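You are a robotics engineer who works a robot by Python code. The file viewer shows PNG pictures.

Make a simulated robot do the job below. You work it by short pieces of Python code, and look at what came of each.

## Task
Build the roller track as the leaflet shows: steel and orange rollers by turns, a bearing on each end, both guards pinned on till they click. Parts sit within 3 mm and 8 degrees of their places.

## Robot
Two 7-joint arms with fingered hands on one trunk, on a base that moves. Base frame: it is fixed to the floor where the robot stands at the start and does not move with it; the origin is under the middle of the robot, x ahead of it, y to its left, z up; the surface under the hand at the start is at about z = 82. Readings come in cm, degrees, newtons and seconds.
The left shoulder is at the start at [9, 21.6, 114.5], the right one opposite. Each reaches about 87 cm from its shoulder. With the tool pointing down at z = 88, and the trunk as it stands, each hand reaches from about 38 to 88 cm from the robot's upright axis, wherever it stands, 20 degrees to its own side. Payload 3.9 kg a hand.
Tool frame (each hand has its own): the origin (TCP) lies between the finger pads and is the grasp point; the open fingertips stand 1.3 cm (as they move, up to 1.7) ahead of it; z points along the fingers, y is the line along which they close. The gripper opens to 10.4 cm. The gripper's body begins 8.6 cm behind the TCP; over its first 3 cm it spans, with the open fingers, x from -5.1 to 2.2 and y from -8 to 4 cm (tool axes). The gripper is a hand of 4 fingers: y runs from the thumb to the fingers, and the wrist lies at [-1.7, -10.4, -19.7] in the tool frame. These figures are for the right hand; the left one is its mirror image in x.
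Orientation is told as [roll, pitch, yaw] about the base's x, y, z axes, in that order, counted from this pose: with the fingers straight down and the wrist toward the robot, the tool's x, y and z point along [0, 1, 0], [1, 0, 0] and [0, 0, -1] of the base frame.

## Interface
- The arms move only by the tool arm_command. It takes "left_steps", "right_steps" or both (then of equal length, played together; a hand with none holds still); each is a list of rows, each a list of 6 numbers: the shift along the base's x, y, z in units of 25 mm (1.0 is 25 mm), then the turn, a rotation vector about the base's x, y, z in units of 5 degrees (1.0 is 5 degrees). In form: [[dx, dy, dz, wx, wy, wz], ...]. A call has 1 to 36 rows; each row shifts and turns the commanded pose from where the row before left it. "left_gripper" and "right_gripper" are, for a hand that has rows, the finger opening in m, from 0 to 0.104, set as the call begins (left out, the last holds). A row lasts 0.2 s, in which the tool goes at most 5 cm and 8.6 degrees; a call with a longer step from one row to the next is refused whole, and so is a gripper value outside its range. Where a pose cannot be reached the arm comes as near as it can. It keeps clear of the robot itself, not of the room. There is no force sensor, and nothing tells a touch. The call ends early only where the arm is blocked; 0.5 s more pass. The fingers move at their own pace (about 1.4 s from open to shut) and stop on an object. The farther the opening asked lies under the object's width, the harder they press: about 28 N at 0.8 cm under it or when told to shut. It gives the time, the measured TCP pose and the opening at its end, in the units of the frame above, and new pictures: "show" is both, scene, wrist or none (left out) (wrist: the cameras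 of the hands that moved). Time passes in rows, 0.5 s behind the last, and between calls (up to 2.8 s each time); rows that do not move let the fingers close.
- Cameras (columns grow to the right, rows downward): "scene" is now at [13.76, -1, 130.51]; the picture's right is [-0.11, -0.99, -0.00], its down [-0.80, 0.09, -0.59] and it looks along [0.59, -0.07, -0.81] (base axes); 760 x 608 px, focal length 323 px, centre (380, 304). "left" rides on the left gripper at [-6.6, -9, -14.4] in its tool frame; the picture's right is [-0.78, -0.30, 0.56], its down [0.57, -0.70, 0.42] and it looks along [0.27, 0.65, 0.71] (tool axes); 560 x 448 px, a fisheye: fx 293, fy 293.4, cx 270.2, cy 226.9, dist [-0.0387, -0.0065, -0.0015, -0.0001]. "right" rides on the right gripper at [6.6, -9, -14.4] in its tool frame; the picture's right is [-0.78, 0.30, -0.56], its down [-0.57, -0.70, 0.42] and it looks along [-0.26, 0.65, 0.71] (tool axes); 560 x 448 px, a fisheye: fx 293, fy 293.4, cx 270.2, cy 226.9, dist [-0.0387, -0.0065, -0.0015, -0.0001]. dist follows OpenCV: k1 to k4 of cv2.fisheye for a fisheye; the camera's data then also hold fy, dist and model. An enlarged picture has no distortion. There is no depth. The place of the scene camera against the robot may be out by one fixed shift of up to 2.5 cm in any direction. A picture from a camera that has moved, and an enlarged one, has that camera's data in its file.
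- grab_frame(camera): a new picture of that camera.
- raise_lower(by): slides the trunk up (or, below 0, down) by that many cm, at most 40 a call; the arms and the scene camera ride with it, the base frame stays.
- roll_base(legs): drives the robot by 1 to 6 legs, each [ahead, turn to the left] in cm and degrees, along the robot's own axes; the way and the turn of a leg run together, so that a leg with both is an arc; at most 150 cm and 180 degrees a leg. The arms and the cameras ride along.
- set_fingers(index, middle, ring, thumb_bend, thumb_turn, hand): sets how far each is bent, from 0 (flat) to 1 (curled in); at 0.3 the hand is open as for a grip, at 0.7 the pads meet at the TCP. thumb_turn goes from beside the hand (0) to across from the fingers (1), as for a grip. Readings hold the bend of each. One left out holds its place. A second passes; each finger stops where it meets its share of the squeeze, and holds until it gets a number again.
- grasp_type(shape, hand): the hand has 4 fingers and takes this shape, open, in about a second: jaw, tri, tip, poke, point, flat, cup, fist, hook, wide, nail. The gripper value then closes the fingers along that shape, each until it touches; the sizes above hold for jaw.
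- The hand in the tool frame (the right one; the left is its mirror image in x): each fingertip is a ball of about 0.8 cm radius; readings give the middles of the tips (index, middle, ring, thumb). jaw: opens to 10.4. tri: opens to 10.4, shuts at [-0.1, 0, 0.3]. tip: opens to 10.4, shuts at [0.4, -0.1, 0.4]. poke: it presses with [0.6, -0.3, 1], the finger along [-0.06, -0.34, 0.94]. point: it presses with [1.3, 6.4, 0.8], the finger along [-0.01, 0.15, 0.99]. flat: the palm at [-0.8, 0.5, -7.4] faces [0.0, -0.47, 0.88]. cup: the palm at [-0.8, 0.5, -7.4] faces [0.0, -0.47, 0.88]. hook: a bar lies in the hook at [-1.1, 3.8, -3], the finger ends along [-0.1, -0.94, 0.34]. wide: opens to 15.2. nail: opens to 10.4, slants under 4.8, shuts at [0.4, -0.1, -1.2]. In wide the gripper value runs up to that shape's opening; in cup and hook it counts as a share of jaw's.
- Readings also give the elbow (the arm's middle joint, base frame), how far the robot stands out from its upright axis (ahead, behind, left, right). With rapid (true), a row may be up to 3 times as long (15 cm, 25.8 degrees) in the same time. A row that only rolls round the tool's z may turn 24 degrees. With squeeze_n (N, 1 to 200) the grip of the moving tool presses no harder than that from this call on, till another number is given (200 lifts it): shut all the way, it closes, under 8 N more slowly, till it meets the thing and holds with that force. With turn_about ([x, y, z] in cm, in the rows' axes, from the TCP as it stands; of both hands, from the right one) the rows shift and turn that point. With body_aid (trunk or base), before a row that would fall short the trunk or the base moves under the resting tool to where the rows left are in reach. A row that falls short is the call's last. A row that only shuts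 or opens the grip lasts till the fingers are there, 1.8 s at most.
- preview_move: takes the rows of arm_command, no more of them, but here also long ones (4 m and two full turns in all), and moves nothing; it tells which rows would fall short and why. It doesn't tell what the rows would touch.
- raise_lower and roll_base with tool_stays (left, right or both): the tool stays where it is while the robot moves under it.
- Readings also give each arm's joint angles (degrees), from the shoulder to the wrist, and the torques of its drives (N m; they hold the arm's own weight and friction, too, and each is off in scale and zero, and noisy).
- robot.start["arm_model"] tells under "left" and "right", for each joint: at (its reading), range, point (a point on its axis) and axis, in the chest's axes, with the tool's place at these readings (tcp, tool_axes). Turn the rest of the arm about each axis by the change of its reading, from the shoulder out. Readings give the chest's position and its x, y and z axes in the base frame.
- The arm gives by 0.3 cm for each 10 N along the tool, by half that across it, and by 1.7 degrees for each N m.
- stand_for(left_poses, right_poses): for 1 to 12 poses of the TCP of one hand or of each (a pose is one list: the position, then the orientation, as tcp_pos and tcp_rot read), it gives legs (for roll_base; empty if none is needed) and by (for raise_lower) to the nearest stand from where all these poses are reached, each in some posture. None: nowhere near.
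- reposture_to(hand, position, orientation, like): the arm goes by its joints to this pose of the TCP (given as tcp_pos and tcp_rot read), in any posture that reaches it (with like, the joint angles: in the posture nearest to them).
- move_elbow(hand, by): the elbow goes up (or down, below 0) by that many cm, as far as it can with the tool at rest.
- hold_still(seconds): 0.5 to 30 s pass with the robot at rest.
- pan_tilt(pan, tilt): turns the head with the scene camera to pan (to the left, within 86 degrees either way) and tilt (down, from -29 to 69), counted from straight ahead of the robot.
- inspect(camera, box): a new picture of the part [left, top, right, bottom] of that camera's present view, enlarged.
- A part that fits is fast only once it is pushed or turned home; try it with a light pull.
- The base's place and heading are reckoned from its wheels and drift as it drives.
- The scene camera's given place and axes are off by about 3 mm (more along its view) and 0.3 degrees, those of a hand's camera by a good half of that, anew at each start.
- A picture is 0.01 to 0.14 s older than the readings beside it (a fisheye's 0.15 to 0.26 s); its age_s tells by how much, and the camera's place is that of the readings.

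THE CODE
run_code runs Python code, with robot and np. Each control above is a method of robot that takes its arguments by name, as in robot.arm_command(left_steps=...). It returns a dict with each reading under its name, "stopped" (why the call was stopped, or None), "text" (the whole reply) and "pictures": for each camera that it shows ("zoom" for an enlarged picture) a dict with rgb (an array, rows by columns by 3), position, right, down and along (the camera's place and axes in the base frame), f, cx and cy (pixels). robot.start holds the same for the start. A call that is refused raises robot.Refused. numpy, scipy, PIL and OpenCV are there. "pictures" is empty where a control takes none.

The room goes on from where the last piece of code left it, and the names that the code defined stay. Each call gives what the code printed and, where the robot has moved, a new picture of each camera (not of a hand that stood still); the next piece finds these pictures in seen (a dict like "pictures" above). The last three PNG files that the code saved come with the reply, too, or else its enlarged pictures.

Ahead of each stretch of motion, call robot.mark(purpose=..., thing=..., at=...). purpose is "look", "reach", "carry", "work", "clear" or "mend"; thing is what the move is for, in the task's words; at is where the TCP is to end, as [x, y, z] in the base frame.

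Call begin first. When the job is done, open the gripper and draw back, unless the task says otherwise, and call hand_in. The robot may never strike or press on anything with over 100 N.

Request:
begin()

```text
The code runs in /workdir/runs/start0.
time: 0.0
left_tcp_pos: [60.51, 4.02, 108.99]
left_tcp_rot: [0.0, -0.1, 0.0]
left_gripper_width: 10.38
left_shape: jaw
left_bend: [0.3, 0.3, 0.3, 0.3, 0.98]
left_fingertips: [[-1.24, 5.93, 0.33], [1.11, 6.03, 0.43], [3.43, 5.93, 0.05], [0.0, -6.06, 0.21]]
left_joint angles: [98.0, 54.9, -68.2, 87.5, -103.9, 81.3, -125.1]
left_joint torques: [12.42, 4.49, 7.9, -4.28, 0.07, -0.47, 0.1]
left_elbow: [33.29, 34.93, 123.61]
right_tcp_pos: [42.06, -43.38, 104.93]
right_tcp_rot: [-0.1, 0.0, 0.0]
right_gripper_width: 10.36
right_shape: jaw
right_bend: [0.3, 0.3, 0.3, 0.3, 0.98]
right_fingertips: [[1.24, 5.97, 0.31], [-1.12, 6.01, 0.41], [-3.49, 5.88, 0.05], [-0.07, -5.98, 0.09]]
right_joint angles: [-7.9, 62.1, 42.1, 133.5, 73.2, -98.6, 21.1]
right_joint torques: [7.49, 8.68, 5.38, 1.75, -1.26, 0.85, 0.03]
right_elbow: [6.03, -48.6, 100.3]
trunk travel left (down, up): [-57.5, 36.5]
robot x, y, heading: [-0.02, -0.25, 0.2]
stands out: [68.2, 23.5, 41.8, 56.1]
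chest position: [0.08, -0.01, 112.26]
chest axes: [[1.0, 0.0, -0.0002], [0.0, 1.0, 0.0001], [0.0002, -0.0001, 1.0]]
head pan, tilt: [-6.4, 53.9]
at 0 s; pictures: scene, right, left
```

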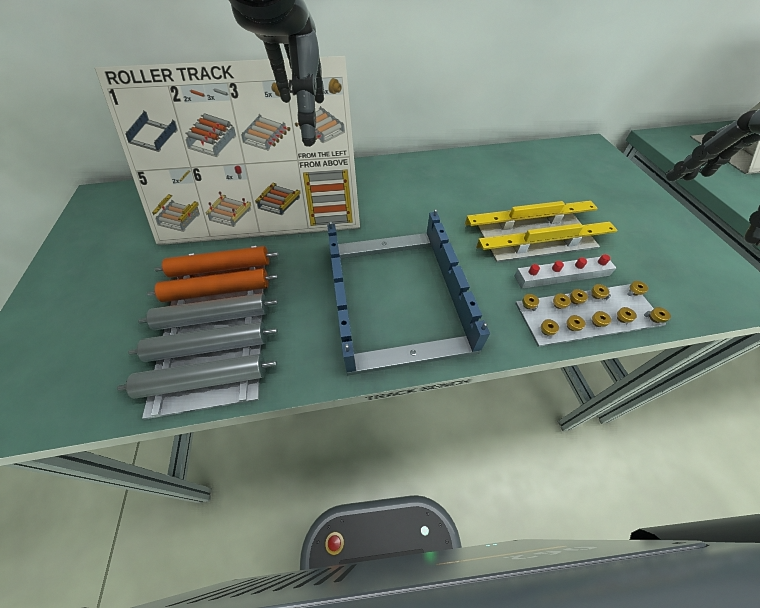

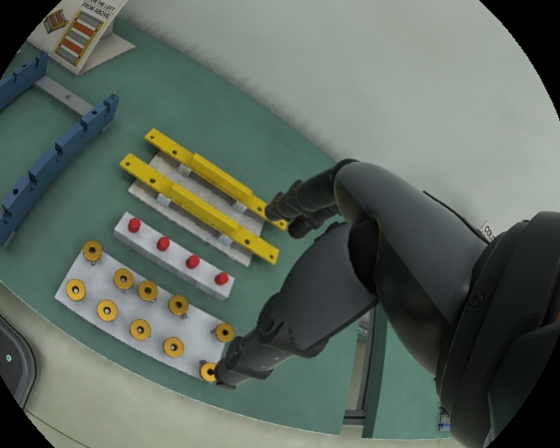

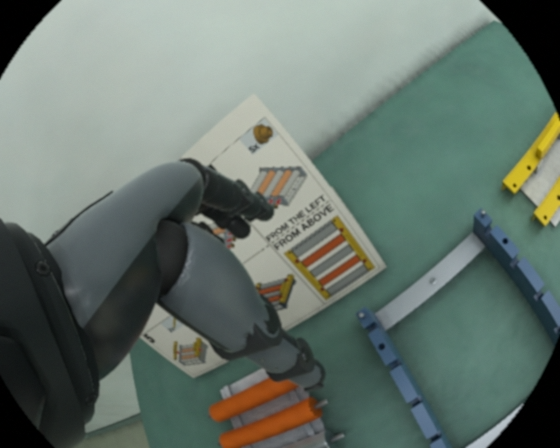

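```python
from PIL import Image
import cv2, json
def save(p,name):
    Image.fromarray(p['rgb']).save(name)
r=robot.inspect(camera='scene',box=[95,55,235,165]); save(r['pictures']['zoom'],'a.png')
print(r['text'])
r=robot.inspect(camera='scene',box=[225,55,365,165]); save(r['pictures']['zoom'],'b.png')
r=robot.inspect(camera='scene',box=[120,150,260,250]); save(r['pictures']['zoom'],'c.png')
print(robot.start.keys())
print(robot.start['arm_model'])
```

```text
5.43 times; it has an f, cx and cy of its own
dict_keys(['stopped', 'text', 'time', 'left_tcp_pos', 'left_tcp_rot', 'left_gripper_width', 'left_shape', 'left_bend', 'left_fingertips', 'left_joint angles', 'left_joint torques', 'left_elbow', 'right_tcp_pos', 'right_tcp_rot', 'right_gripper_width', 'right_shape', 'right_bend', 'right_fingertips', 'right_joint angles', 'right_joint torques', 'right_elbow', 'trunk travel left (down, up)', 'robot x, y, heading', 'stands out', 'chest position', 'chest axes', 'head pan, tilt', 'pictures', 'arm_model'])
{'left': {'at': [97.95, 54.89, -68.23, 87.47, -103.89, 81.3, -125.11], 'range': [[-66.0, 170.0], [-23.0, 147.0], [-147.0, 147.0], [2.0, 144.0], [-164.0, 164.0], [-115.0, 115.0], [-172.0, 172.0]], 'point': [[6.98, 15.37, 0.01], [9.02, 21.63, 2.24], [15.81, 26.41, 4.72], [33.2, 35.1, 11.11], [41.41, 28.04, 14.35], [50.02, 5.76, 16.45], [53.33, 5.76, 12.06]], 'axis': [[0.0, -0.9554, -0.2954], [-0.1385, -0.2926, 0.9462], [-0.7836, -0.5519, -0.2854], [0.3533, -0.018, -0.9353], [-0.5452, 0.8085, -0.2215], [0.6531, 0.5753, 0.4924], [-0.602, -0.0001, 0.7985]], 'slides': [False, False, False, False, False, False, False], 'tcp': [60.47, 4.08, -3.2], 'tool_axes': [[-0.0002, 1.0, -0.0001], [1.0, 0.0002, 0.0002], [0.0002, -0.0001, -1.0]]}, 'right': {'at': [-7.89, 62.08, 42.12, 133.49,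 73.17, -98.57, 21.11], 'range': [[-66.0, 170.0], [-23.0, 147.0], [-147.0, 147.0], [2.0, 144.0], [-164.0, 164.0], [-115.0, 115.0], [-172.0, 172.0]], 'point': [[6.98, -15.34, 0.01], [6.7, -22.29, 0.03], [5.86, -29.94, -3.98], [6.27, -48.81, -11.86], [14.76, -47.54, -4.5], [31.52, -45.03, 12.46], [34.83, -45.03, 8.07]], 'axis': [[0.0, -0.9553, 0.2956], [-0.9906, 0.0406, 0.131], [-0.0972, -0.8817, -0.4617], [-0.5926, -0.3214, 0.7386], [0.647, 0.3562, 0.6742], [0.2877, -0.9329, 0.2169], [0.6019, 0.0, -0.7986]], 'slides': [False, False, False, False, False, False, False], 'tcp': [41.97, -43.35, -7.19], 'tool_axes': [[-0.0001, 1.0, -0.0001], [1.0, 0.0001, 0.0001], [0.0001, -0.0001, -1.0]]}}
at 0 s; pictures: a.png, b.png, c.png
```

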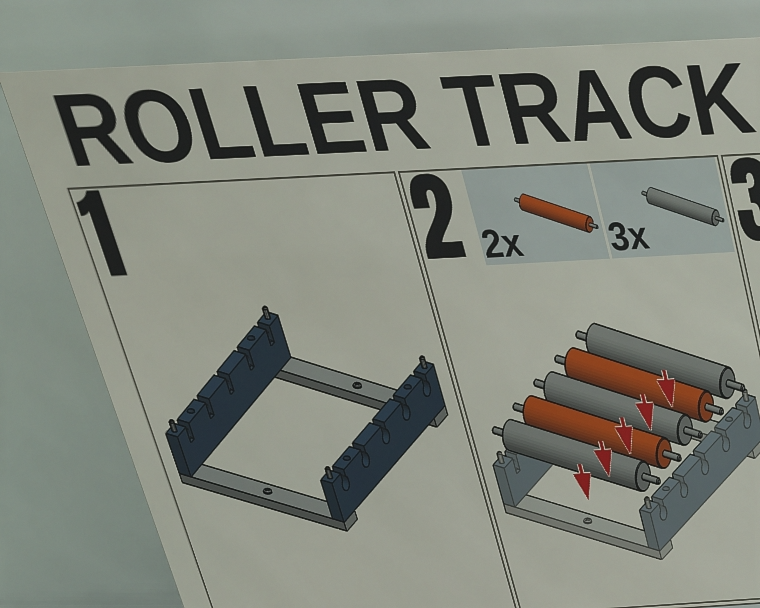

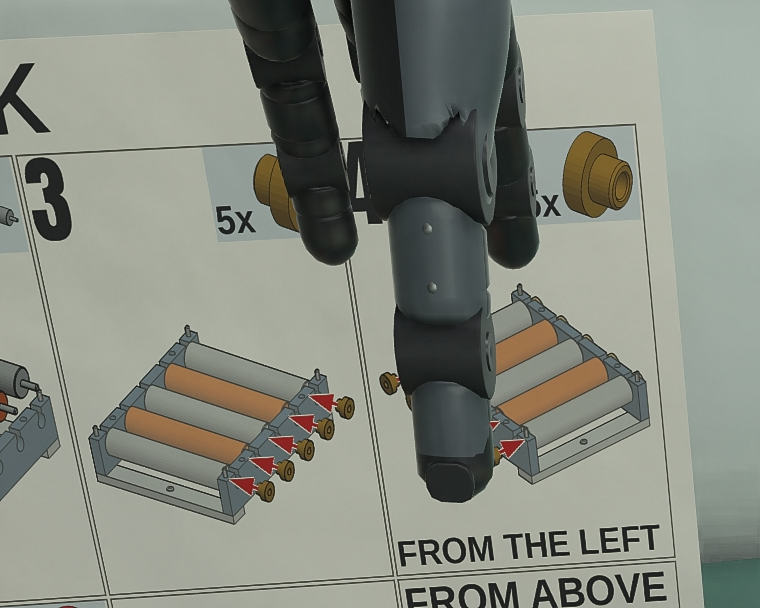

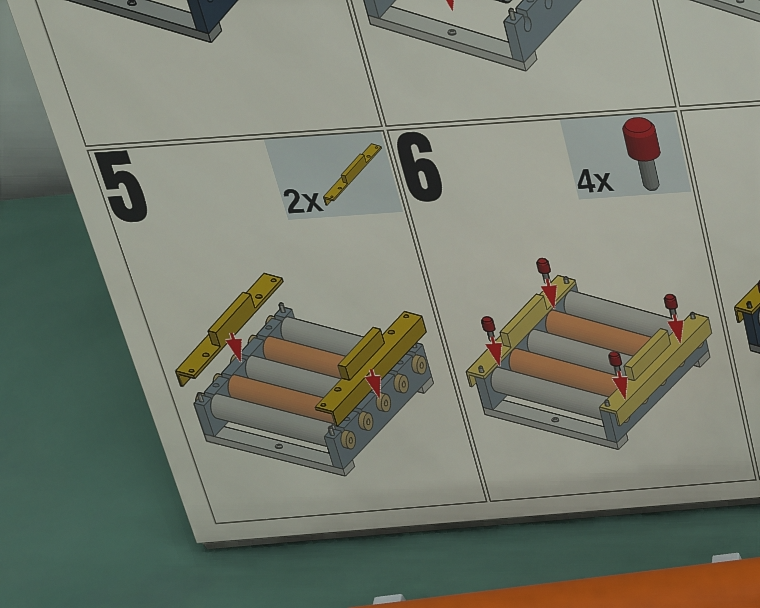

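```python
def zoom(cam,box,name):
    r=robot.inspect(camera=cam,box=box); p=r['pictures']['zoom']; save(p,name); return p
z1=zoom('scene',[245,150,365,240],'a.png')
z2=zoom('scene',[315,200,505,380],'b.png')
z3=zoom('scene',[505,250,680,355],'c.png')
```

```text
at 0 s; pictures: a.png, b.png, c.png
```

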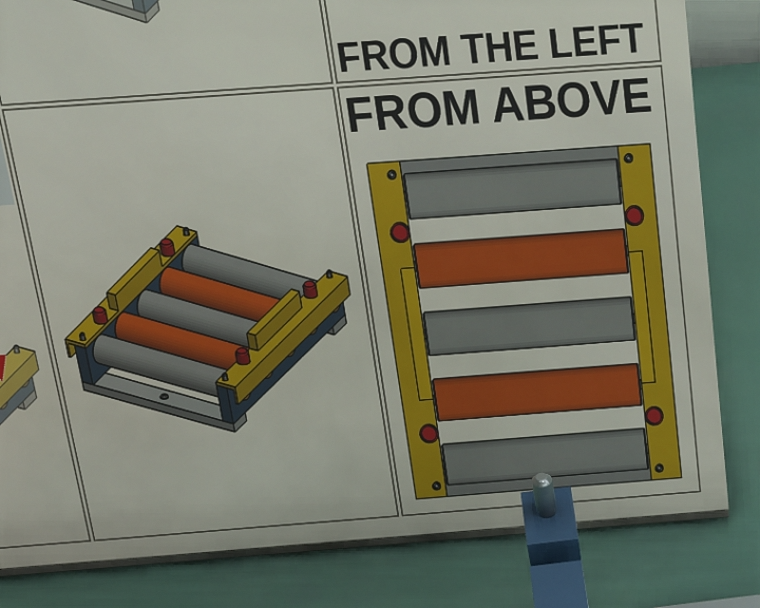

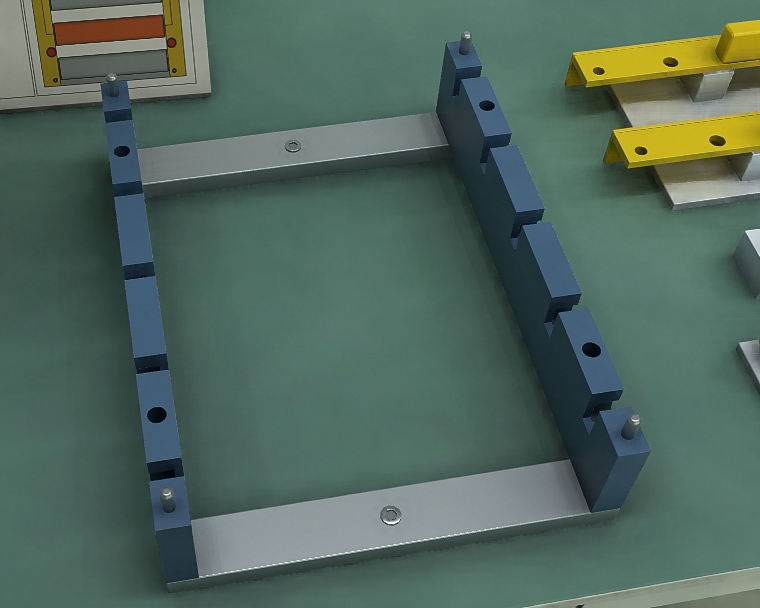

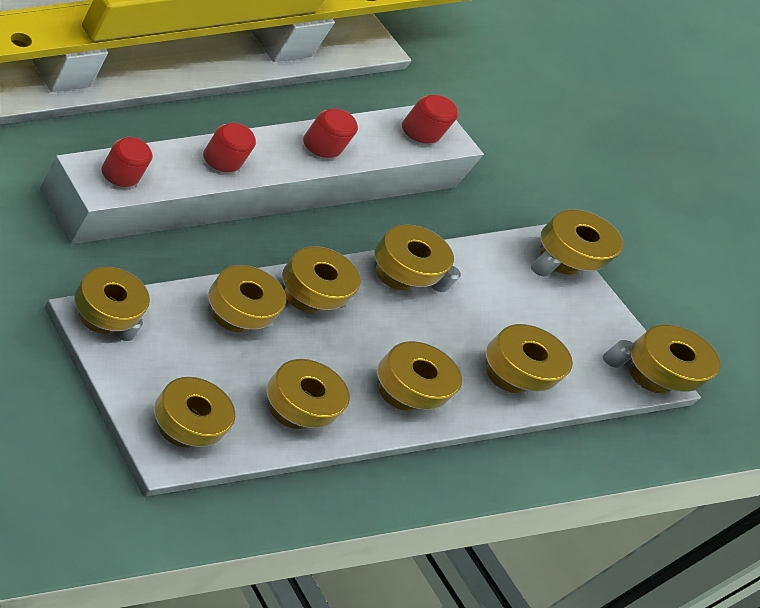

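```python
z4=zoom('scene',[460,185,625,295],'a.png')
z5=zoom('scene',[110,235,300,425],'b.png')
z6=zoom('right',[40,200,260,390],'c.png')
```

```text
at 0 s; pictures: a.png, b.png, c.png
```

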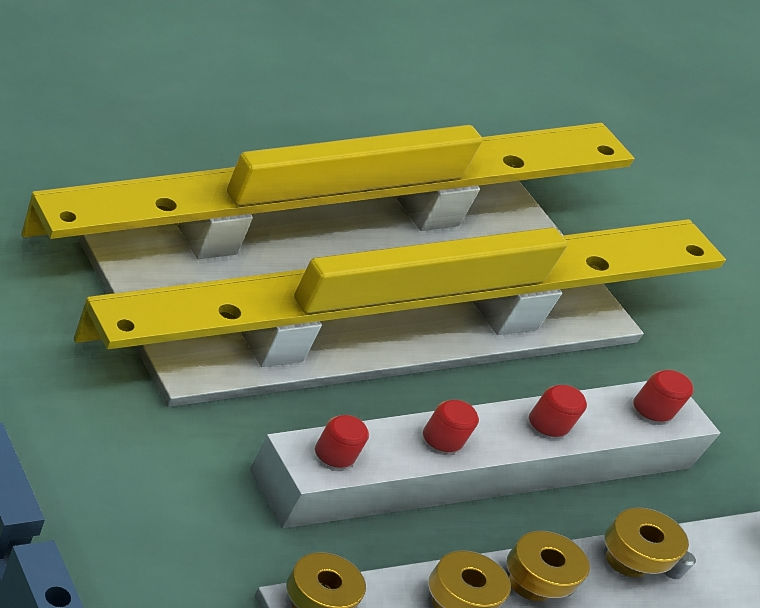

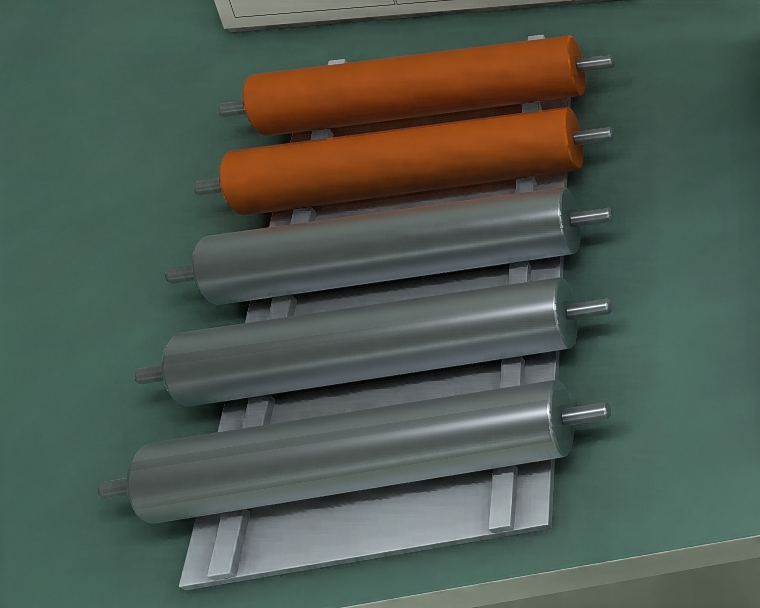

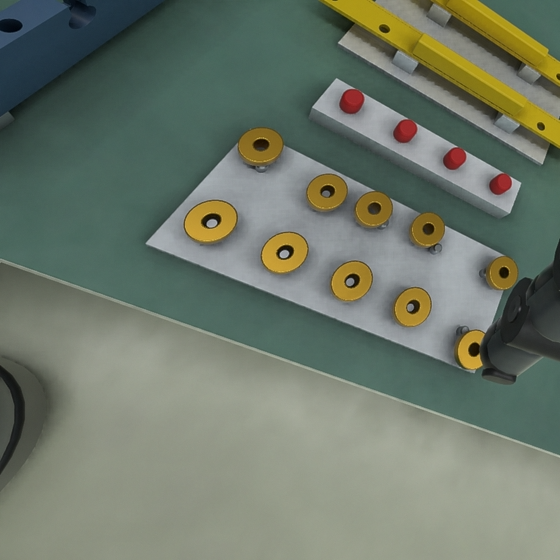

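```python
for k,p in robot.start['pictures'].items():
    print(k,{a:(np.round(b,4).tolist() if a not in('rgb','model') else None) for a,b in p.items()})
print({a:(np.round(b,4).tolist() if a not in('rgb','model') else None) for a,b in z6.items()})
z7=zoom('right',[0,40,140,260],'a.png')
z8=zoom('left',[345,195,560,448],'b.png')
z9=zoom('right',[105,115,300,300],'c.png')
```

```text
scene {'position': [13.76, -1.0, 130.51], 'right': [-0.1118, -0.9937, -0.0001], 'down': [-0.8029, 0.0903, -0.5893], 'along': [0.5856, -0.0658, -0.808], 'f': 322.8, 'cx': 380.0, 'cy': 304.0, 'age_s': 0.026, 'rgb': None}
right {'position': [32.96, -36.81, 119.4], 'right': [0.2952, -0.7767, 0.5564], 'down': [-0.7016, -0.5715, -0.4256], 'along': [0.6487, -0.2647, -0.7136], 'f': 293.0, 'cx': 270.2, 'cy': 226.9, 'fy': 293.4, 'dist': [-0.0387, -0.0065, -0.0015, -0.0001], 'model': None, 'age_s': 0.238, 'rgb': None}
left {'position': [51.64, -2.6, 123.55], 'right': [-0.2948, -0.776, -0.5576], 'down': [-0.7026, 0.5716, -0.424], 'along': [0.6477, 0.2667, -0.7137], 'f': 293.0, 'cx': 270.2, 'cy': 226.9, 'fy': 293.4, 'dist': [-0.0387, -0.0065, -0.0015, -0.0001], 'model': None, 'age_s': 0.24, 'rgb': None}
{'position': [32.96, -36.81, 119.4], 'right': [0.2952, -0.7767, 0.5564], 'down': [-0.7016, -0.5715, -0.4256], 'along': [0.6487, -0.2647, -0.7136], 'f': 441.8, 'cx': 575.3, 'cy': 103.4, 'age_s': 0.238, 'rgb': None}
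at 0 s; pictures: a.png, b.png, c.png
```

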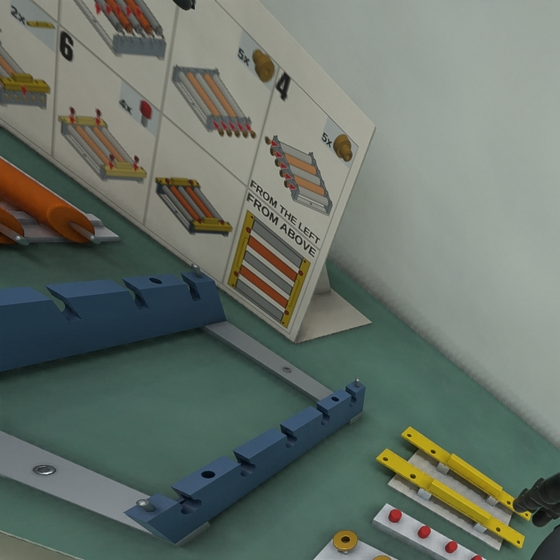

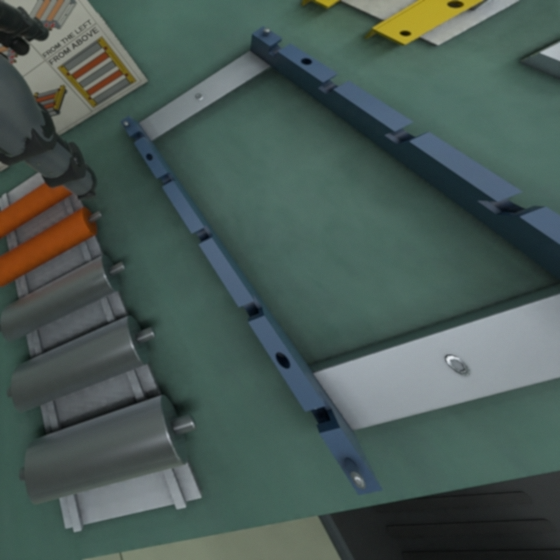

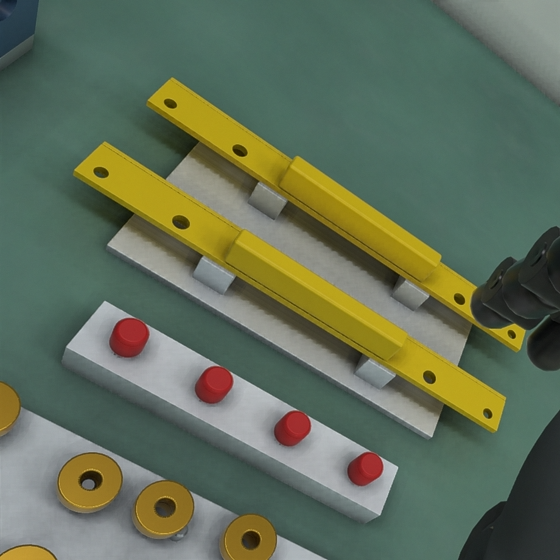

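```python
from scipy.spatial.transform import Rotation as Rot
from scipy.optimize import least_squares
np.set_printoptions(precision=2,suppress=True,linewidth=150)
def camR(p): 
    R=np.array([p['right'],p['down'],p['along']],float).T
    U,_,V=np.linalg.svd(R); return U@V
SH=np.zeros(3)
def is_scene(p): return p.get('_scene',False)
def cpos(p): return np.array(p['position'],float)+(SH if is_scene(p) else 0)
def ray(p,uv):
    if 'dist' in p and p['dist'] is not None:
        K=np.array([[p['f'],0,p['cx']],[0,p['fy'],p['cy']],[0,0,1.]])
        xd=(uv[0]-p['cx'])/p['f']; yd=(uv[1]-p['cy'])/p['fy']; td=np.hypot(xd,yd); t=td; k=p['dist']
        for i in range(20): t=td/(1+k[0]*t**2+k[1]*t**4+k[2]*t**6+k[3]*t**8)
        d=np.array([np.sin(t)*xd/max(td,1e-9),np.sin(t)*yd/max(td,1e-9),np.cos(t)])
    else:
        d=np.array([(uv[0]-p['cx'])/p['f'],(uv[1]-p['cy'])/p['f'],1.])
    d=camR(p)@d
    return cpos(p),d/np.linalg.norm(d)
def proj(p,X):
    c=camR(p).T@(np.array(X,float)-cpos(p))
    if 'dist' in p and p['dist'] is not None:
        r=np.hypot(c[0],c[1]); t=np.arctan2(r,c[2]); k=p['dist']
        td=t*(1+k[0]*t**2+k[1]*t**4+k[2]*t**6+k[3]*t**8)
        return np.array([p['cx']+p['f']*td*c[0]/max(r,1e-9),p['cy']+p['fy']*td*c[1]/max(r,1e-9)])
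    return np.array([p['cx']+p['f']*c[0]/c[2],p['cy']+p['f']*c[1]/c[2]])
def onz(p,uv,z):
    o,d=ray(p,uv); return o+d*(z-o[2])/d[2]
def tri(obs):
    A=np.zeros((3,3));b=np.zeros(3);rs=[ray(p,uv) for p,uv in obs]
    for o,d in rs:
        M=np.eye(3)-np.outer(d,d);A+=M;b+=M@o
    X=np.linalg.solve(A,b)
    return X,[float(np.round(np.linalg.norm(np.cross(X-o,d)),2)) for o,d in rs]
for z in (z1,z2,z3,z4,z5): z['_scene']=True
def zoom(cam,box,name=None):
    r=robot.inspect(camera=cam,box=[int(round(b)) for b in box]); p=r['pictures']['zoom']
    p['_scene']=(cam=='scene')
    if name: save(p,name)
    return p
F={'studFL':[(z2,(112,77)),(z7,(194,267)),(z8,(127,123))],
'studFR':[(z2,(466,35)),(z7,(358,381)),(z8,(267,33))],
'studNL':[(z2,(167,493)),(z8,(359,480))],
'studNR':[(z2,(635,419)),(z7,(141,503))],
'scrF':[(z2,(293,146)),(z7,(287,369)),(z8,(199,97))],
'scrN':[(z2,(391,515)),(z7,(44,469)),(z8,(457,364))],
'holeFL':[(z2,(122,151)),(z7,(155,281)),(z8,(150,157))],
'holeFR':[(z2,(487,105)),(z7,(335,399)),(z8,(306,61))],
'holeNL':[(z2,(157,414)),(z8,(283,360))],
'holeNR':[(z2,(592,349)),(z7,(208,474))],
'g2a':[(z4,(68,216)),(z9,(170,103))],
'g2b':[(z4,(166,204)),(z9,(240,150))],
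'g2c':[(z4,(513,161)),(z9,(460,299))],
'g2d':[(z4,(605,150)),(z9,(511,334))],
'g1a':[(z4,(125,325)),(z9,(101,172)),(z8,(405,33))],
'g1b':[(z4,(230,311)),(z9,(180,222)),(z8,(456,4))],
'g1c':[(z4,(597,263)),(z9,(429,377))],
'g1d':[(z4,(694,250)),(z9,(488,413))],
}
for k,o in F.items():
    print(k,*tri(o), 'hands only', tri(o[1:]) if len(o)>2 else '')
def res(s):
    global SH; SH=s.copy(); out=[]
    for k,o in F.items():
        X,_=tri(o)
        for p,uv in o:
            oo,d=ray(p,uv); out+=list(np.cross(X-oo,d))
    return out
s=least_squares(res,np.zeros(3)); SH=s.x; print('SH',SH)
for k,o in F.items(): print(k,*tri(o))
```

```text
studFL [61.85  3.05 90.32] [0.63, 0.64, 0.34] hands only (array([62.09,  3.63, 89.29]), [0.11, 0.11])
studFR [ 63.13 -16.7   90.23] [0.98, 0.49, 0.79] hands only (array([ 63.44, -16.31,  89.17]), [0.07, 0.07])
studNL [36.32  1.47 90.07] [0.29, 0.29] hands only 
studNR [ 37.11 -18.98  91.05] [0.02, 0.02] hands only 
scrF [62.09 -6.83 84.13] [0.66, 0.4, 0.59] hands only (array([62.36, -6.33, 83.16]), [0.01, 0.01])
scrN [37.39 -8.52 83.81] [0.53, 0.12, 0.49] hands only (array([37.37, -8.09, 83.37]), [0.03, 0.03])
holeFL [57.39  2.81 89.14] [0.52, 0.49, 0.38] hands only (array([57.52,  3.35, 88.25]), [0.02, 0.02])
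holeFR [ 58.69 -17.05  89.18] [0.84, 0.48, 0.66] hands only (array([ 58.92, -16.64,  88.31]), [0.11, 0.11])
holeNL [40.94  1.78 89.12] [0.3, 0.3] hands only 
holeNR [ 41.61 -18.66  89.98] [0.03, 0.03] hands only 
g2a [ 62.89 -25.85  87.52] [0.41, 0.41] hands only 
g2b [ 62.97 -30.23  87.74] [0.39, 0.39] hands only 
g2c [ 62.88 -45.62  88.81] [0.36, 0.36] hands only 
g2d [ 62.61 -49.47  89.29] [0.35, 0.35] hands only 
g1a [ 57.35 -26.09  86.12] [0.93, 0.45, 0.74] hands only (array([ 57.61, -25.75,  85.23]), [0.13, 0.13])
g1b [ 57.56 -30.63  86.2 ] [1.01, 0.49, 0.77] hands only (array([ 57.86, -30.34,  85.27]), [0.15, 0.15])
g1c [ 56.14 -45.87  89.06] [0.19, 0.19] hands only 
g1d [ 56.1  -49.82  89.45] [0.15, 0.15] hands only 
SH [ 0.63  0.81 -2.02]
studFL [62.07  3.59 89.36] [0.04, 0.14, 0.1]
studFR [ 63.43 -16.32  89.28] [0.1, 0.07, 0.11]
studNL [36.09  1.87 89.53] [0.04, 0.04]
studNR [ 37.4  -17.97  89.5 ] [0.04, 0.04]
scrF [62.33 -6.37 83.14] [0.09, 0.05, 0.05]
scrN [37.34 -8.04 83.26] [0.07, 0.05, 0.08]
holeFL [57.5   3.32 88.26] [0.04, 0.02, 0.03]
holeFR [ 58.92 -16.65  88.27] [0.05, 0.1, 0.13]
holeNL [40.71  2.2  88.35] [0.01, 0.01]
holeNR [ 42.04 -17.68  88.35] [0.02, 0.02]
g2a [ 64.41 -25.26  85.28] [0.0, 0.0]
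g2b [ 64.75 -29.86  85.26] [0.01, 0.01]
g2c [ 65.9  -46.67  85.21] [0.03, 0.03]
g2d [ 66.05 -51.13  85.32] [0.04, 0.04]
g1a [ 57.61 -25.76  85.16] [0.06, 0.11, 0.15]
g1b [ 57.86 -30.35  85.22] [0.04, 0.14, 0.17]
g1c [ 58.81 -47.02  85.28] [0.03, 0.03]
g1d [ 59.18 -51.66  85.24] [0.03, 0.03]
at 0 s; pictures: none, as the robot has not moved
```

```python
za=zoom('right',[15,130,85,200],'a.png')
zb=zoom('scene',[440,260,500,350],'b.png')
zc=zoom('left',[480,230,560,330],'c.png')
```

```text
at 0 s; pictures: a.png, b.png, c.png
```

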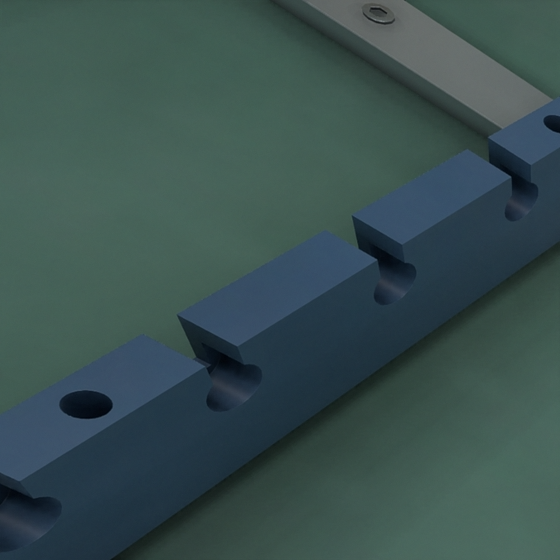

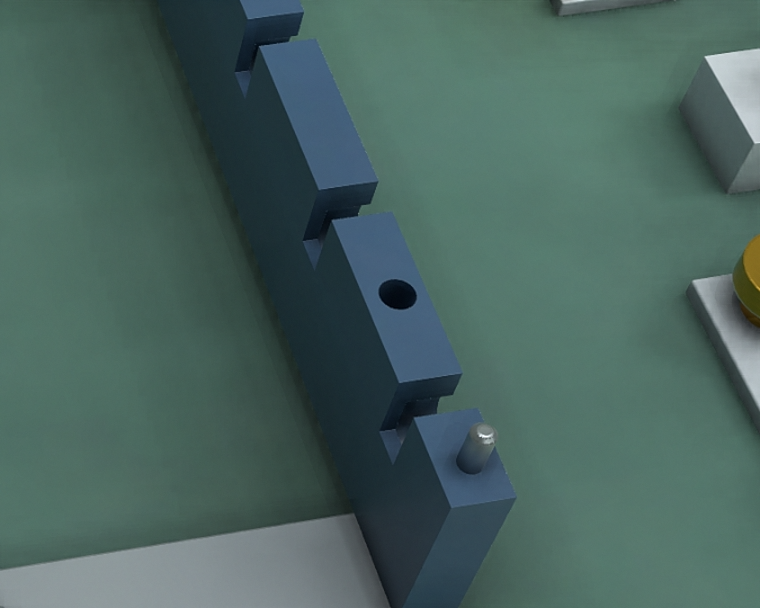

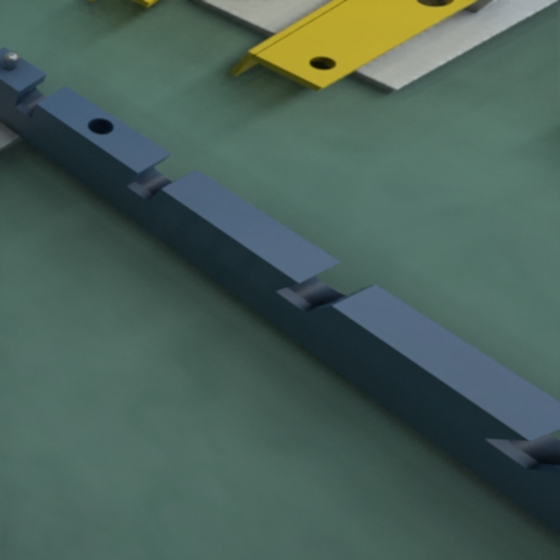

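```python
zoom('scene',[140,108,190,155],'a.png')
zoom('scene',[250,110,300,155],'b.png')
zoom('right',[60,0,130,75],'c.png')
```

```text
at 0 s; pictures: a.png, b.png, c.png
```

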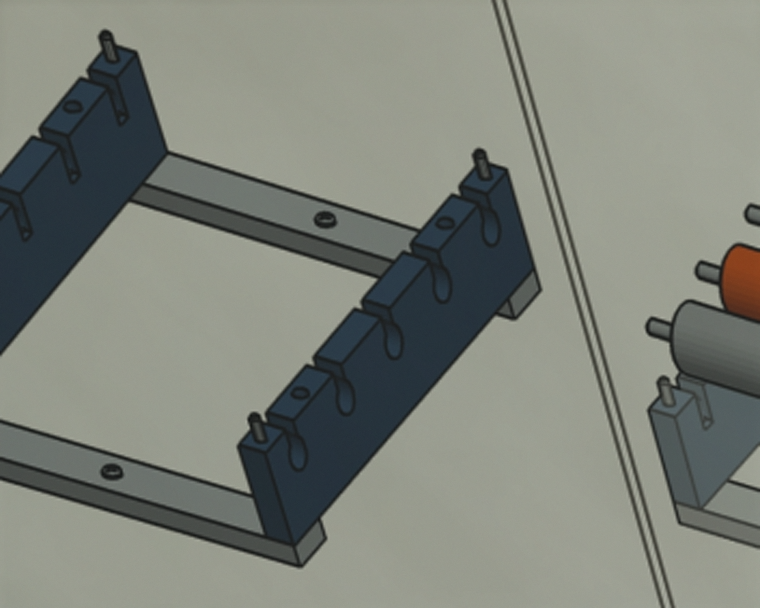

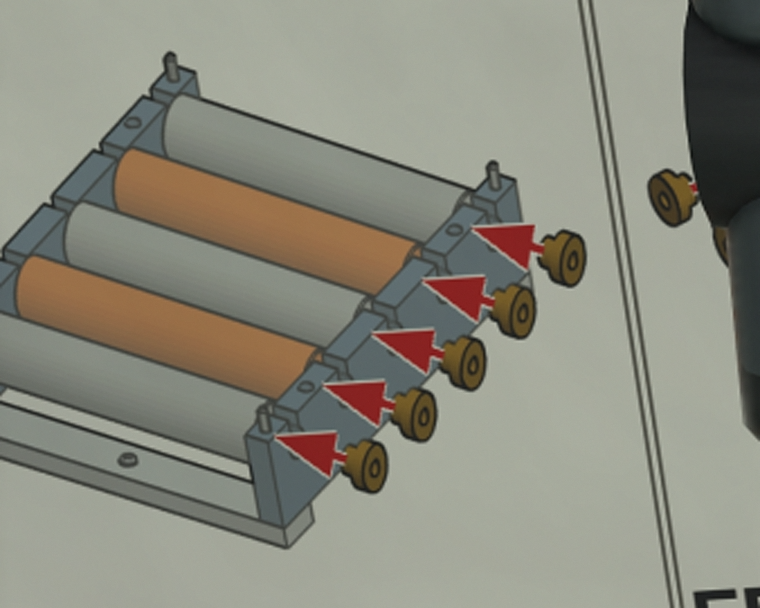

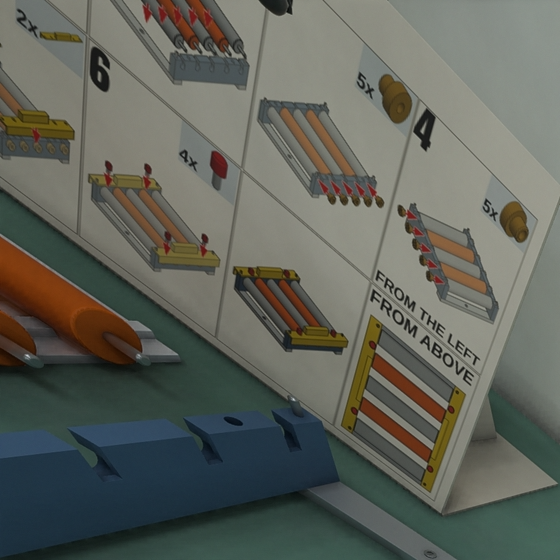

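```python
H={k:tri(o)[0] for k,o in F.items()}
C=np.mean([H[k] for k in('holeFL','holeFR','holeNL','holeNR')],0)
a1=H['holeFL']-H['holeNL']+H['holeFR']-H['holeNR']; a2=H['holeFL']-H['holeFR']+H['holeNL']-H['holeNR']
print(C,np.degrees(np.arctan2(a1[1],a1[0])),np.degrees(np.arctan2(-a2[0],a2[1])))
yaw=np.radians(3.8)
def Rz(a): return np.array([[np.cos(a),-np.sin(a),0],[np.sin(a),np.cos(a),0],[0,0,1]])
def toF(X): return Rz(yaw).T@(np.array(X)-np.array([C[0],C[1],0]))
def frF(x): return Rz(yaw)@np.array(x,float)+np.array([C[0],C[1],0])
for k in H: print(k,toF(H[k]))
for uv in [(332,220),(391,212),(462,374),(399,382),(415,417),(477,409),(516,497),(451,507),(259,46),(316,39),(377,181),(318,190),(378,294),(417,294)]:
    print(uv,toF(onz(zb,uv,88.3)))
def onv(p,uv,v):
    o,d=ray(p,uv); o=toF(o); d=Rz(yaw).T@d
    return o+d*(v-o[1])/d[1]
print('slot floor')
for uv in [(380,431),(394,463),(303,240),(316,268),(235,71)]: print(onv(zb,uv,-9.25))
print('za')
for uv in [(177,318),(240,347),(377,260),(327,231),(352,218),(402,245),(510,177),(468,150),(142,335),(209,365)]: print(uv,toF(onz(za,uv,88.3)))
for uv in [(244,363),(258,368),(262,377),(252,396),(232,409),(214,411),(207,402),(209,385)]: print(uv,onv(za,uv,-10.75))
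```

```text
[49.79 -7.2  88.31] 3.6637626008472806 3.939080281033784
studFL [12.97  9.96 89.36]
studFR [ 13.   -10.    89.28]
studNL [-13.07   9.96  89.53]
studNR [-13.08  -9.92  89.5 ]
scrF [12.57  0.   83.14]
scrN [-12.48  -0.01  83.26]
holeFL [ 8.39  9.99 88.26]
holeFR [  8.48 -10.03  88.27]
holeNL [-8.44  9.98 88.35]
holeNR [-8.43 -9.94 88.35]
g2a [ 13.39 -18.99  85.28]
g2b [ 13.42 -23.6   85.26]
g2c [ 13.46 -40.45  85.21]
g2d [ 13.31 -44.9   85.32]
g1a [  6.57 -19.03  85.16]
g1b [  6.51 -23.63  85.22]
g1c [  6.36 -40.32  85.28]
g1d [  6.42 -44.98  85.24]
(332, 220) [-6.13 -9.16 88.3 ]
(391, 212) [ -6.15 -10.6   88.3 ]
(462, 374) [-10.81 -10.58  88.3 ]
(399, 382) [-10.76  -9.13  88.3 ]
(415, 417) [-11.71  -9.16  88.3 ]
(477, 409) [-11.75 -10.57  88.3 ]
(516, 497) [-14.03 -10.57  88.3 ]
(451, 507) [-14.02  -9.12  88.3 ]
(259, 46) [-0.54 -9.16 88.3 ]
(316, 39) [ -0.56 -10.64  88.3 ]
(377, 181) [ -5.19 -10.59  88.3 ]
(318, 190) [-5.21 -9.12 88.3 ]
(378, 294) [-8.37 -9.49 88.3 ]
(417, 294) [ -8.53 -10.36  88.3 ]
slot floor
[-10.65  -9.25  86.08]
[-11.56  -9.25  86.13]
[-5.05 -9.25 86.13]
[-5.99 -9.25 86.22]
[ 0.53 -9.25 86.19]
za
(177, 318) [-5.25 -9.25 88.3 ]
(240, 347) [ -5.15 -10.7   88.3 ]
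(377, 260) [ -0.52 -10.66  88.3 ]
(327, 231) [-0.51 -9.23 88.3 ]
(352, 218) [ 0.35 -9.26 88.3 ]
(402, 245) [  0.42 -10.67  88.3 ]
(510, 177) [  5.07 -10.65  88.3 ]
(468, 150) [ 5.09 -9.22 88.3 ]
(142, 335) [-6.14 -9.18 88.3 ]
(209, 365) [ -6.02 -10.67  88.3 ]
(244, 363) [ -5.24 -10.75  87.68]
(258, 368) [ -4.94 -10.75  87.12]
(262, 377) [ -4.93 -10.75  86.65]
(252, 396) [ -5.37 -10.75  86.13]
(232, 409) [ -6.   -10.75  86.14]
(214, 411) [ -6.44 -10.75  86.55]
(207, 402) [ -6.51 -10.75  87.08]
(209, 385) [ -6.28 -10.75  87.69]
at 0 s; pictures: none, as the robot has not moved
```

```python
zd=zoom('scene',[515,280,615,345],'a.png')
ze=zoom('scene',[590,270,680,335],'b.png')
zf=zoom('scene',[225,285,295,390],'c.png')
```

```text
at 0 s; pictures: a.png, b.png, c.png
```

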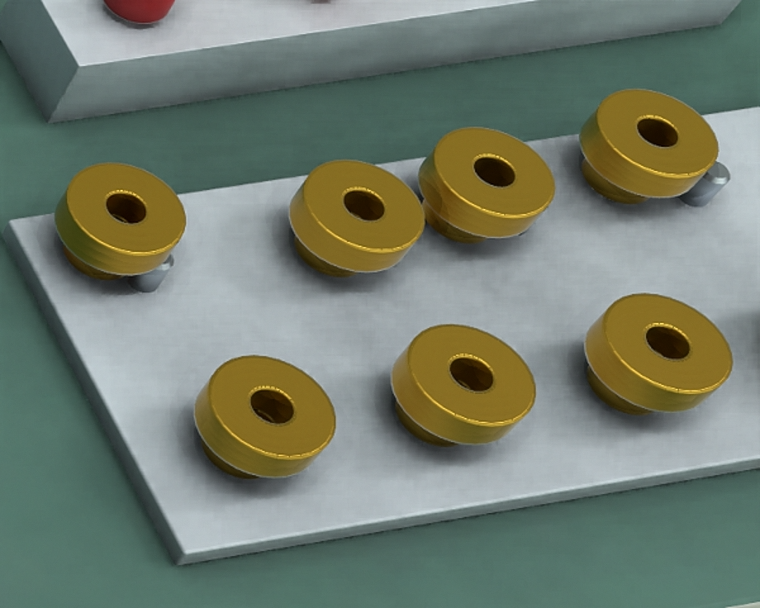

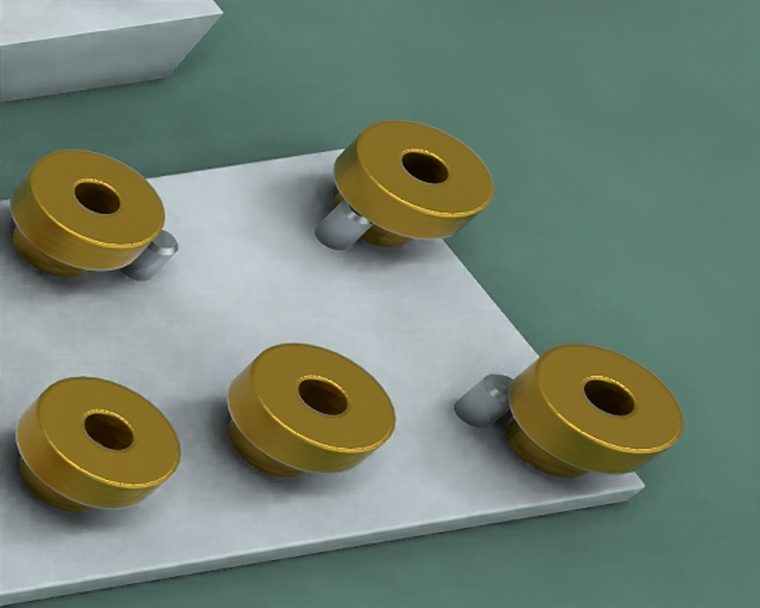

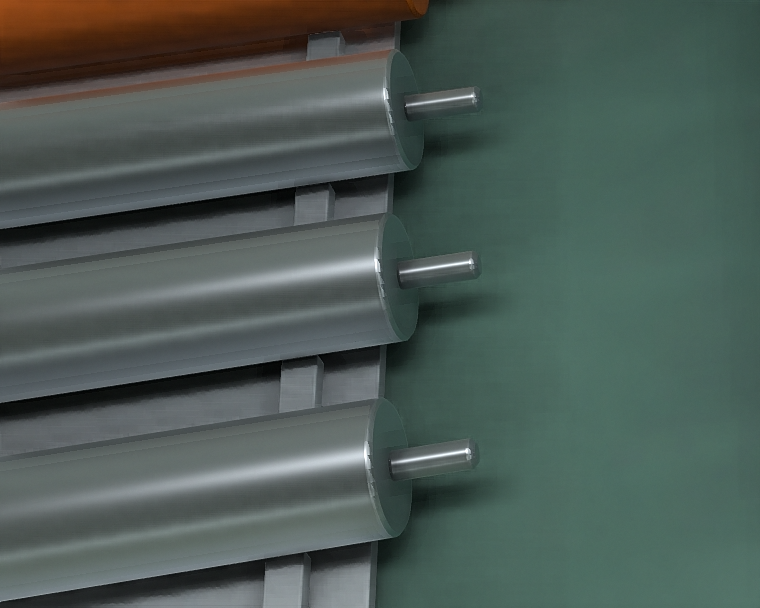

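```python
zg=zoom('right',[55,230,195,370],'a.png')
zh=zoom('right',[130,270,250,390],'b.png')
zi=zoom('left',[200,350,360,448],'c.png')
B={'n1':[(z3,(199,405)),(z6,(211,220))],
'n2':[(z3,(312,386)),(z6,(285,252))],
'n3':[(z3,(425,369)),(z6,(352,281))],
'n4':[(z3,(535,352)),(z6,(413,307))],
'n5':[(z3,(682,352)),(z6,(474,349))],
'f1':[(z3,(115,292)),(z6,(260,145))],
'f2':[(z3,(251,290)),(z6,(327,191))],
'f3':[(z3,(326,271)),(z6,(374,208))],
'f4':[(z3,(420,249)),(z6,(428,229))],
'f5':[(z3,(588,233)),(z6,(503,272))],
'p1':[(z4,(348,431)),(z9,(130,333))],
'p2':[(z4,(458,415)),(z9,(215,380))],
'p3':[(z4,(566,399)),(z9,(294,425))],
'p4':[(z4,(671,383)),(z9,(367,466))],
'plateNL':[(z3,(146,491)),(z6,(146,243))],
}
for k,o in B.items(): X,e=tri(o); print(k,X,e,toF(X))
for uv in [(210,420),(335,420),(265,356),(265,459),(250,406),(294,406)]: print(onz(zd,uv,84.2))
```

```text
n1 [ 38.97 -30.67  84.37] [0.01, 0.01] [-12.35 -22.7   84.37]
n2 [ 39.27 -35.26  84.35] [0.05, 0.05] [-12.36 -27.3   84.35]
n3 [ 39.53 -39.86  84.36] [0.04, 0.04] [-12.4  -31.9   84.36]
n4 [ 39.81 -44.43  84.36] [0.03, 0.03] [-12.43 -36.49  84.36]
n5 [ 39.17 -49.93  84.42] [0.01, 0.01] [-13.43 -41.93  84.42]
f1 [ 44.33 -29.61  84.36] [0.05, 0.05] [ -6.94 -22.    84.36]
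f2 [ 43.83 -34.95  84.38] [0.03, 0.03] [ -7.79 -27.29  84.38]
f3 [ 44.39 -38.31  84.41] [0.03, 0.03] [ -7.45 -30.68  84.41]
f4 [ 45.01 -42.57  84.44] [0.03, 0.03] [ -7.12 -34.97  84.44]
f5 [ 44.96 -49.62  84.57] [0.02, 0.02] [ -7.64 -42.    84.57]
p1 [ 50.29 -32.24  85.67] [0.04, 0.04] [ -1.16 -25.01  85.67]
p2 [ 50.54 -36.75  85.79] [0.03, 0.03] [ -1.22 -29.53  85.79]
p3 [ 50.78 -41.29  85.85] [0.06, 0.06] [ -1.27 -34.08  85.85]
p4 [ 51.06 -45.78  85.92] [0.1, 0.1] [ -1.3  -38.58  85.92]
plateNL [ 36.71 -28.54  82.31] [0.01, 0.01] [-14.47 -20.42  82.31]
[ 38.86 -29.31  84.2 ]
[ 38.56 -31.95  84.2 ]
[ 40.28 -31.16  84.2 ]
[ 37.8  -30.07  84.2 ]
[ 39.1 -30.3  84.2]
[ 38.99 -31.23  84.2 ]
at 0 s; pictures: a.png, b.png, c.png
```

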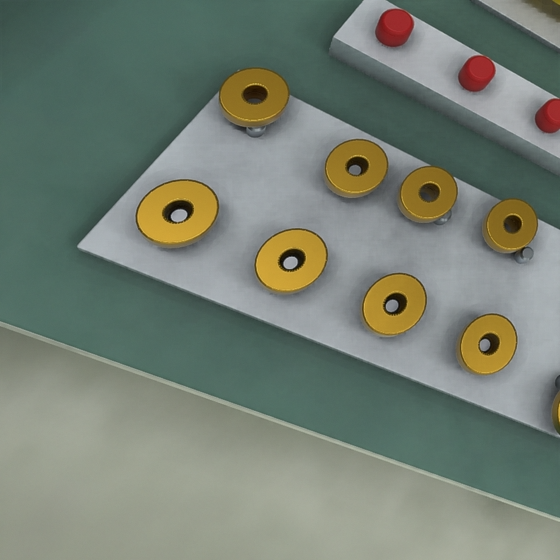

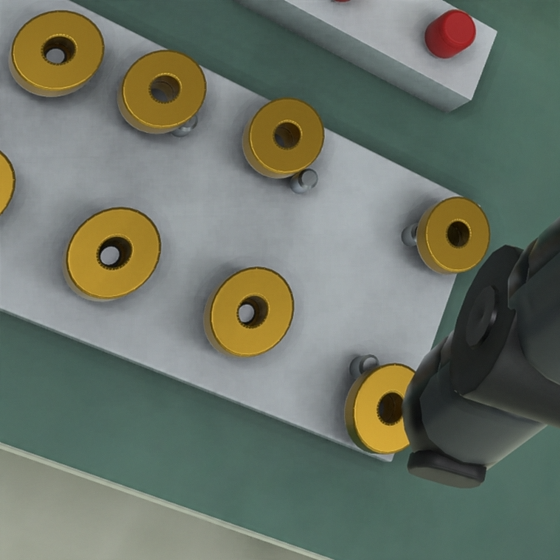

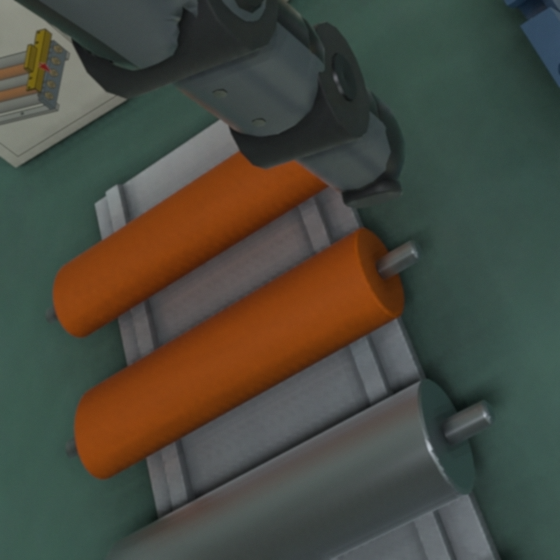

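```python
Rr={'r1':[(zf,(478,454)),(z8,(191,424))],
'r2':[(zf,(478,264)),(z8,(153,335))],
'r3':[(zf,(478,98)),(z8,(123,266)),(zi,(487,413))],
'r4':[(z5,(610,134)),(zi,(413,252))]}
for k,o in Rr.items(): X,e=tri(o); print(k,X,e,toF(X))
for z in (84.3,84.6):
  for a,b in zip([(608,411),(609,306),(609,215),(611,134),(612,62)],[(100,488),(136,376),(166,275),(196,187),(221,109)]):
    A=onz(z5,a,z);Bb=onz(z5,b,z); print(z,A,Bb,toF(A),toF(Bb))
# radius and axle
def linedist(p,uv,P,u):
    o,d=ray(p,uv); n=np.cross(d,u); n/=np.linalg.norm(n); return np.dot(np.array(P)-o,n)
P=tri(Rr['r1'])[0]; u=Rz(yaw)[:,1]
for uv in [(200,427),(200,569),(430,446),(430,476)]: print(uv,linedist(zf,uv,P,u))
print(toF(onz(zf,(391,464),P[2])))
```

```text
r1 [37.15 12.92 84.59] [0.26, 0.26] [-11.28  20.92  84.59]
r2 [42.87 13.25 84.66] [0.18, 0.18] [-5.55 20.87 84.66]
r3 [48.8  13.77 84.44] [0.2, 0.12, 0.09] [ 0.4  20.99 84.44]
r4 [54.58 14.22 84.34] [0.19, 0.19] [ 6.2  21.06 84.34]
84.3 [37.24 12.84 84.3 ] [35.97 35.05 84.3 ] [-11.2   20.83  84.3 ] [-10.99  43.08  84.3 ]
84.3 [43.04 13.23 84.3 ] [41.61 35.37 84.3 ] [-5.38 20.84 84.3 ] [-5.35 43.02 84.3 ]
84.3 [48.77 13.66 84.3 ] [47.44 35.83 84.3 ] [ 0.37 20.88 84.3 ] [ 0.5  43.09 84.3 ]
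84.3 [54.52 13.98 84.3 ] [53.19 36.07 84.3 ] [ 6.13 20.82 84.3 ] [ 6.26 42.95 84.3 ]
84.3 [60.26 14.34 84.3 ] [58.95 36.4  84.3 ] [11.88 20.8  84.3 ] [12.03 42.9  84.3 ]
84.6 [37.08 12.75 84.6 ] [35.82 34.81 84.6 ] [-11.36  20.76  84.6 ] [-11.16  42.85  84.6 ]
84.6 [42.84 13.14 84.6 ] [41.42 35.13 84.6 ] [-5.58 20.76 84.6 ] [-5.55 42.79 84.6 ]
84.6 [48.54 13.57 84.6 ] [47.22 35.58 84.6 ] [ 0.13 20.81 84.6 ] [ 0.26 42.86 84.6 ]
84.6 [54.25 13.88 84.6 ] [52.93 35.82 84.6 ] [ 5.85 20.74 84.6 ] [ 5.98 42.72 84.6 ]
84.6 [59.95 14.24 84.6 ] [58.65 36.16 84.6 ] [11.56 20.73 84.6 ] [11.71 42.68 84.6 ]
(200, 427) -1.6935013341572378
(200, 569) 1.8175526326504121
(430, 446) -0.3114142633745153
(430, 476) 0.44015839985672717
[-11.26  22.85  84.59]
at 0 s; pictures: none, as the robot has not moved
```

```python
S0=robot.start['pictures']['scene']; S0['_scene']=True
L0=robot.start['pictures']['left']; R0=robot.start['pictures']['right']
print('leaflet bottom',onz(S0,(158,244),82),onz(S0,(361,229),82))
print('leaflet top right',tri([(S0,(346,56)),(L0,(254,95)),(z7,(376,121))]))
print('edge',onz(S0,(0,458),82),onz(S0,(380,391),82),onz(S0,(755,328),82))
AM=robot.start['arm_model']
RT0=np.array([[0,1,0],[1,0,0],[0,0,-1.]]).T
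def rpy2R(rpy): return Rot.from_euler('xyz',rpy,degrees=True).as_matrix()@RT0
def R2rpy(R): return Rot.from_matrix(R@RT0.T).as_euler('xyz',degrees=True)
def fk(hand,q,chest=(0.08,-0.01,112.26),full=False):
    m=AM[hand]; R=np.eye(3); t=np.zeros(3); pts=[]
    for i in range(7):
        ax=np.array(m['axis'][i]); p=np.array(m['point'][i]); pts.append(R@p+t+chest)
        Ri=Rot.from_rotvec(ax/np.linalg.norm(ax)*np.radians(q[i]-m['at'][i])).as_matrix()
        t=R@(p-Ri@p)+t; R=R@Ri
    P=R@np.array(m['tcp'])+t+chest; RR=R@np.array(m['tool_axes']).T
    return (P,RR,np.array(pts)) if full else (P,RR)
def ik(hand,P,R,q0,chest=(0.08,-0.01,112.26),w=0.002):
    rg=np.array(AM[hand]['range']); q0=np.clip(q0,rg[:,0]+3,rg[:,1]-3)
    def f(q):
        p,r=fk(hand,q,chest); return np.r_[p-P,20*Rot.from_matrix(r@R.T).as_rotvec(),w*(q-q0)]
    s=least_squares(f,q0,bounds=(rg[:,0]+2,rg[:,1]-2)); return s.x,np.linalg.norm(s.fun[:6])
for h in('left','right'):
    print(fk(h,robot.start[h+'_joint angles'],full=True))
zoom('scene',[225,0,345,150],'a.png'); zoom('scene',[660,95,760,250],'b.png')
```

```text
leaflet bottom [68.43 39.81 82.  ] [68.35 -2.15 82.  ]
leaflet top right (array([ 83.44,  -1.74, 108.59]), [0.34, 0.23, 0.26])
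edge [28.66 48.79 82.  ] [32.15 -2.18 82.  ] [ 36.01 -66.42  82.  ]
(array([ 60.54,   4.05, 109.12]), array([[ 0.,  1.,  0.],
       [ 1., -0., -0.],
       [-0.,  0., -1.]]), array([[  7.06,  15.36, 112.27],
       [  9.1 ,  21.62, 114.5 ],
       [ 15.89,  26.4 , 116.99],
       [ 33.27,  35.09, 123.39],
       [ 41.47,  28.02, 126.65],
       [ 50.07,   5.74, 128.76],
       [ 53.38,   5.73, 124.37]]))
(array([ 42.04, -43.35, 105.05]), array([[-0.,  1., -0.],
       [ 1.,  0., -0.],
       [-0., -0., -1.]]), array([[  7.06, -15.35, 112.27],
       [  6.78, -22.3 , 112.29],
       [  5.94, -29.95, 108.28],
       [  6.35, -48.82, 100.41],
       [ 14.84, -47.55, 107.76],
       [ 31.61, -45.03, 124.71],
       [ 34.91, -45.03, 120.32]]))
at 0 s; pictures: a.png, b.png
```

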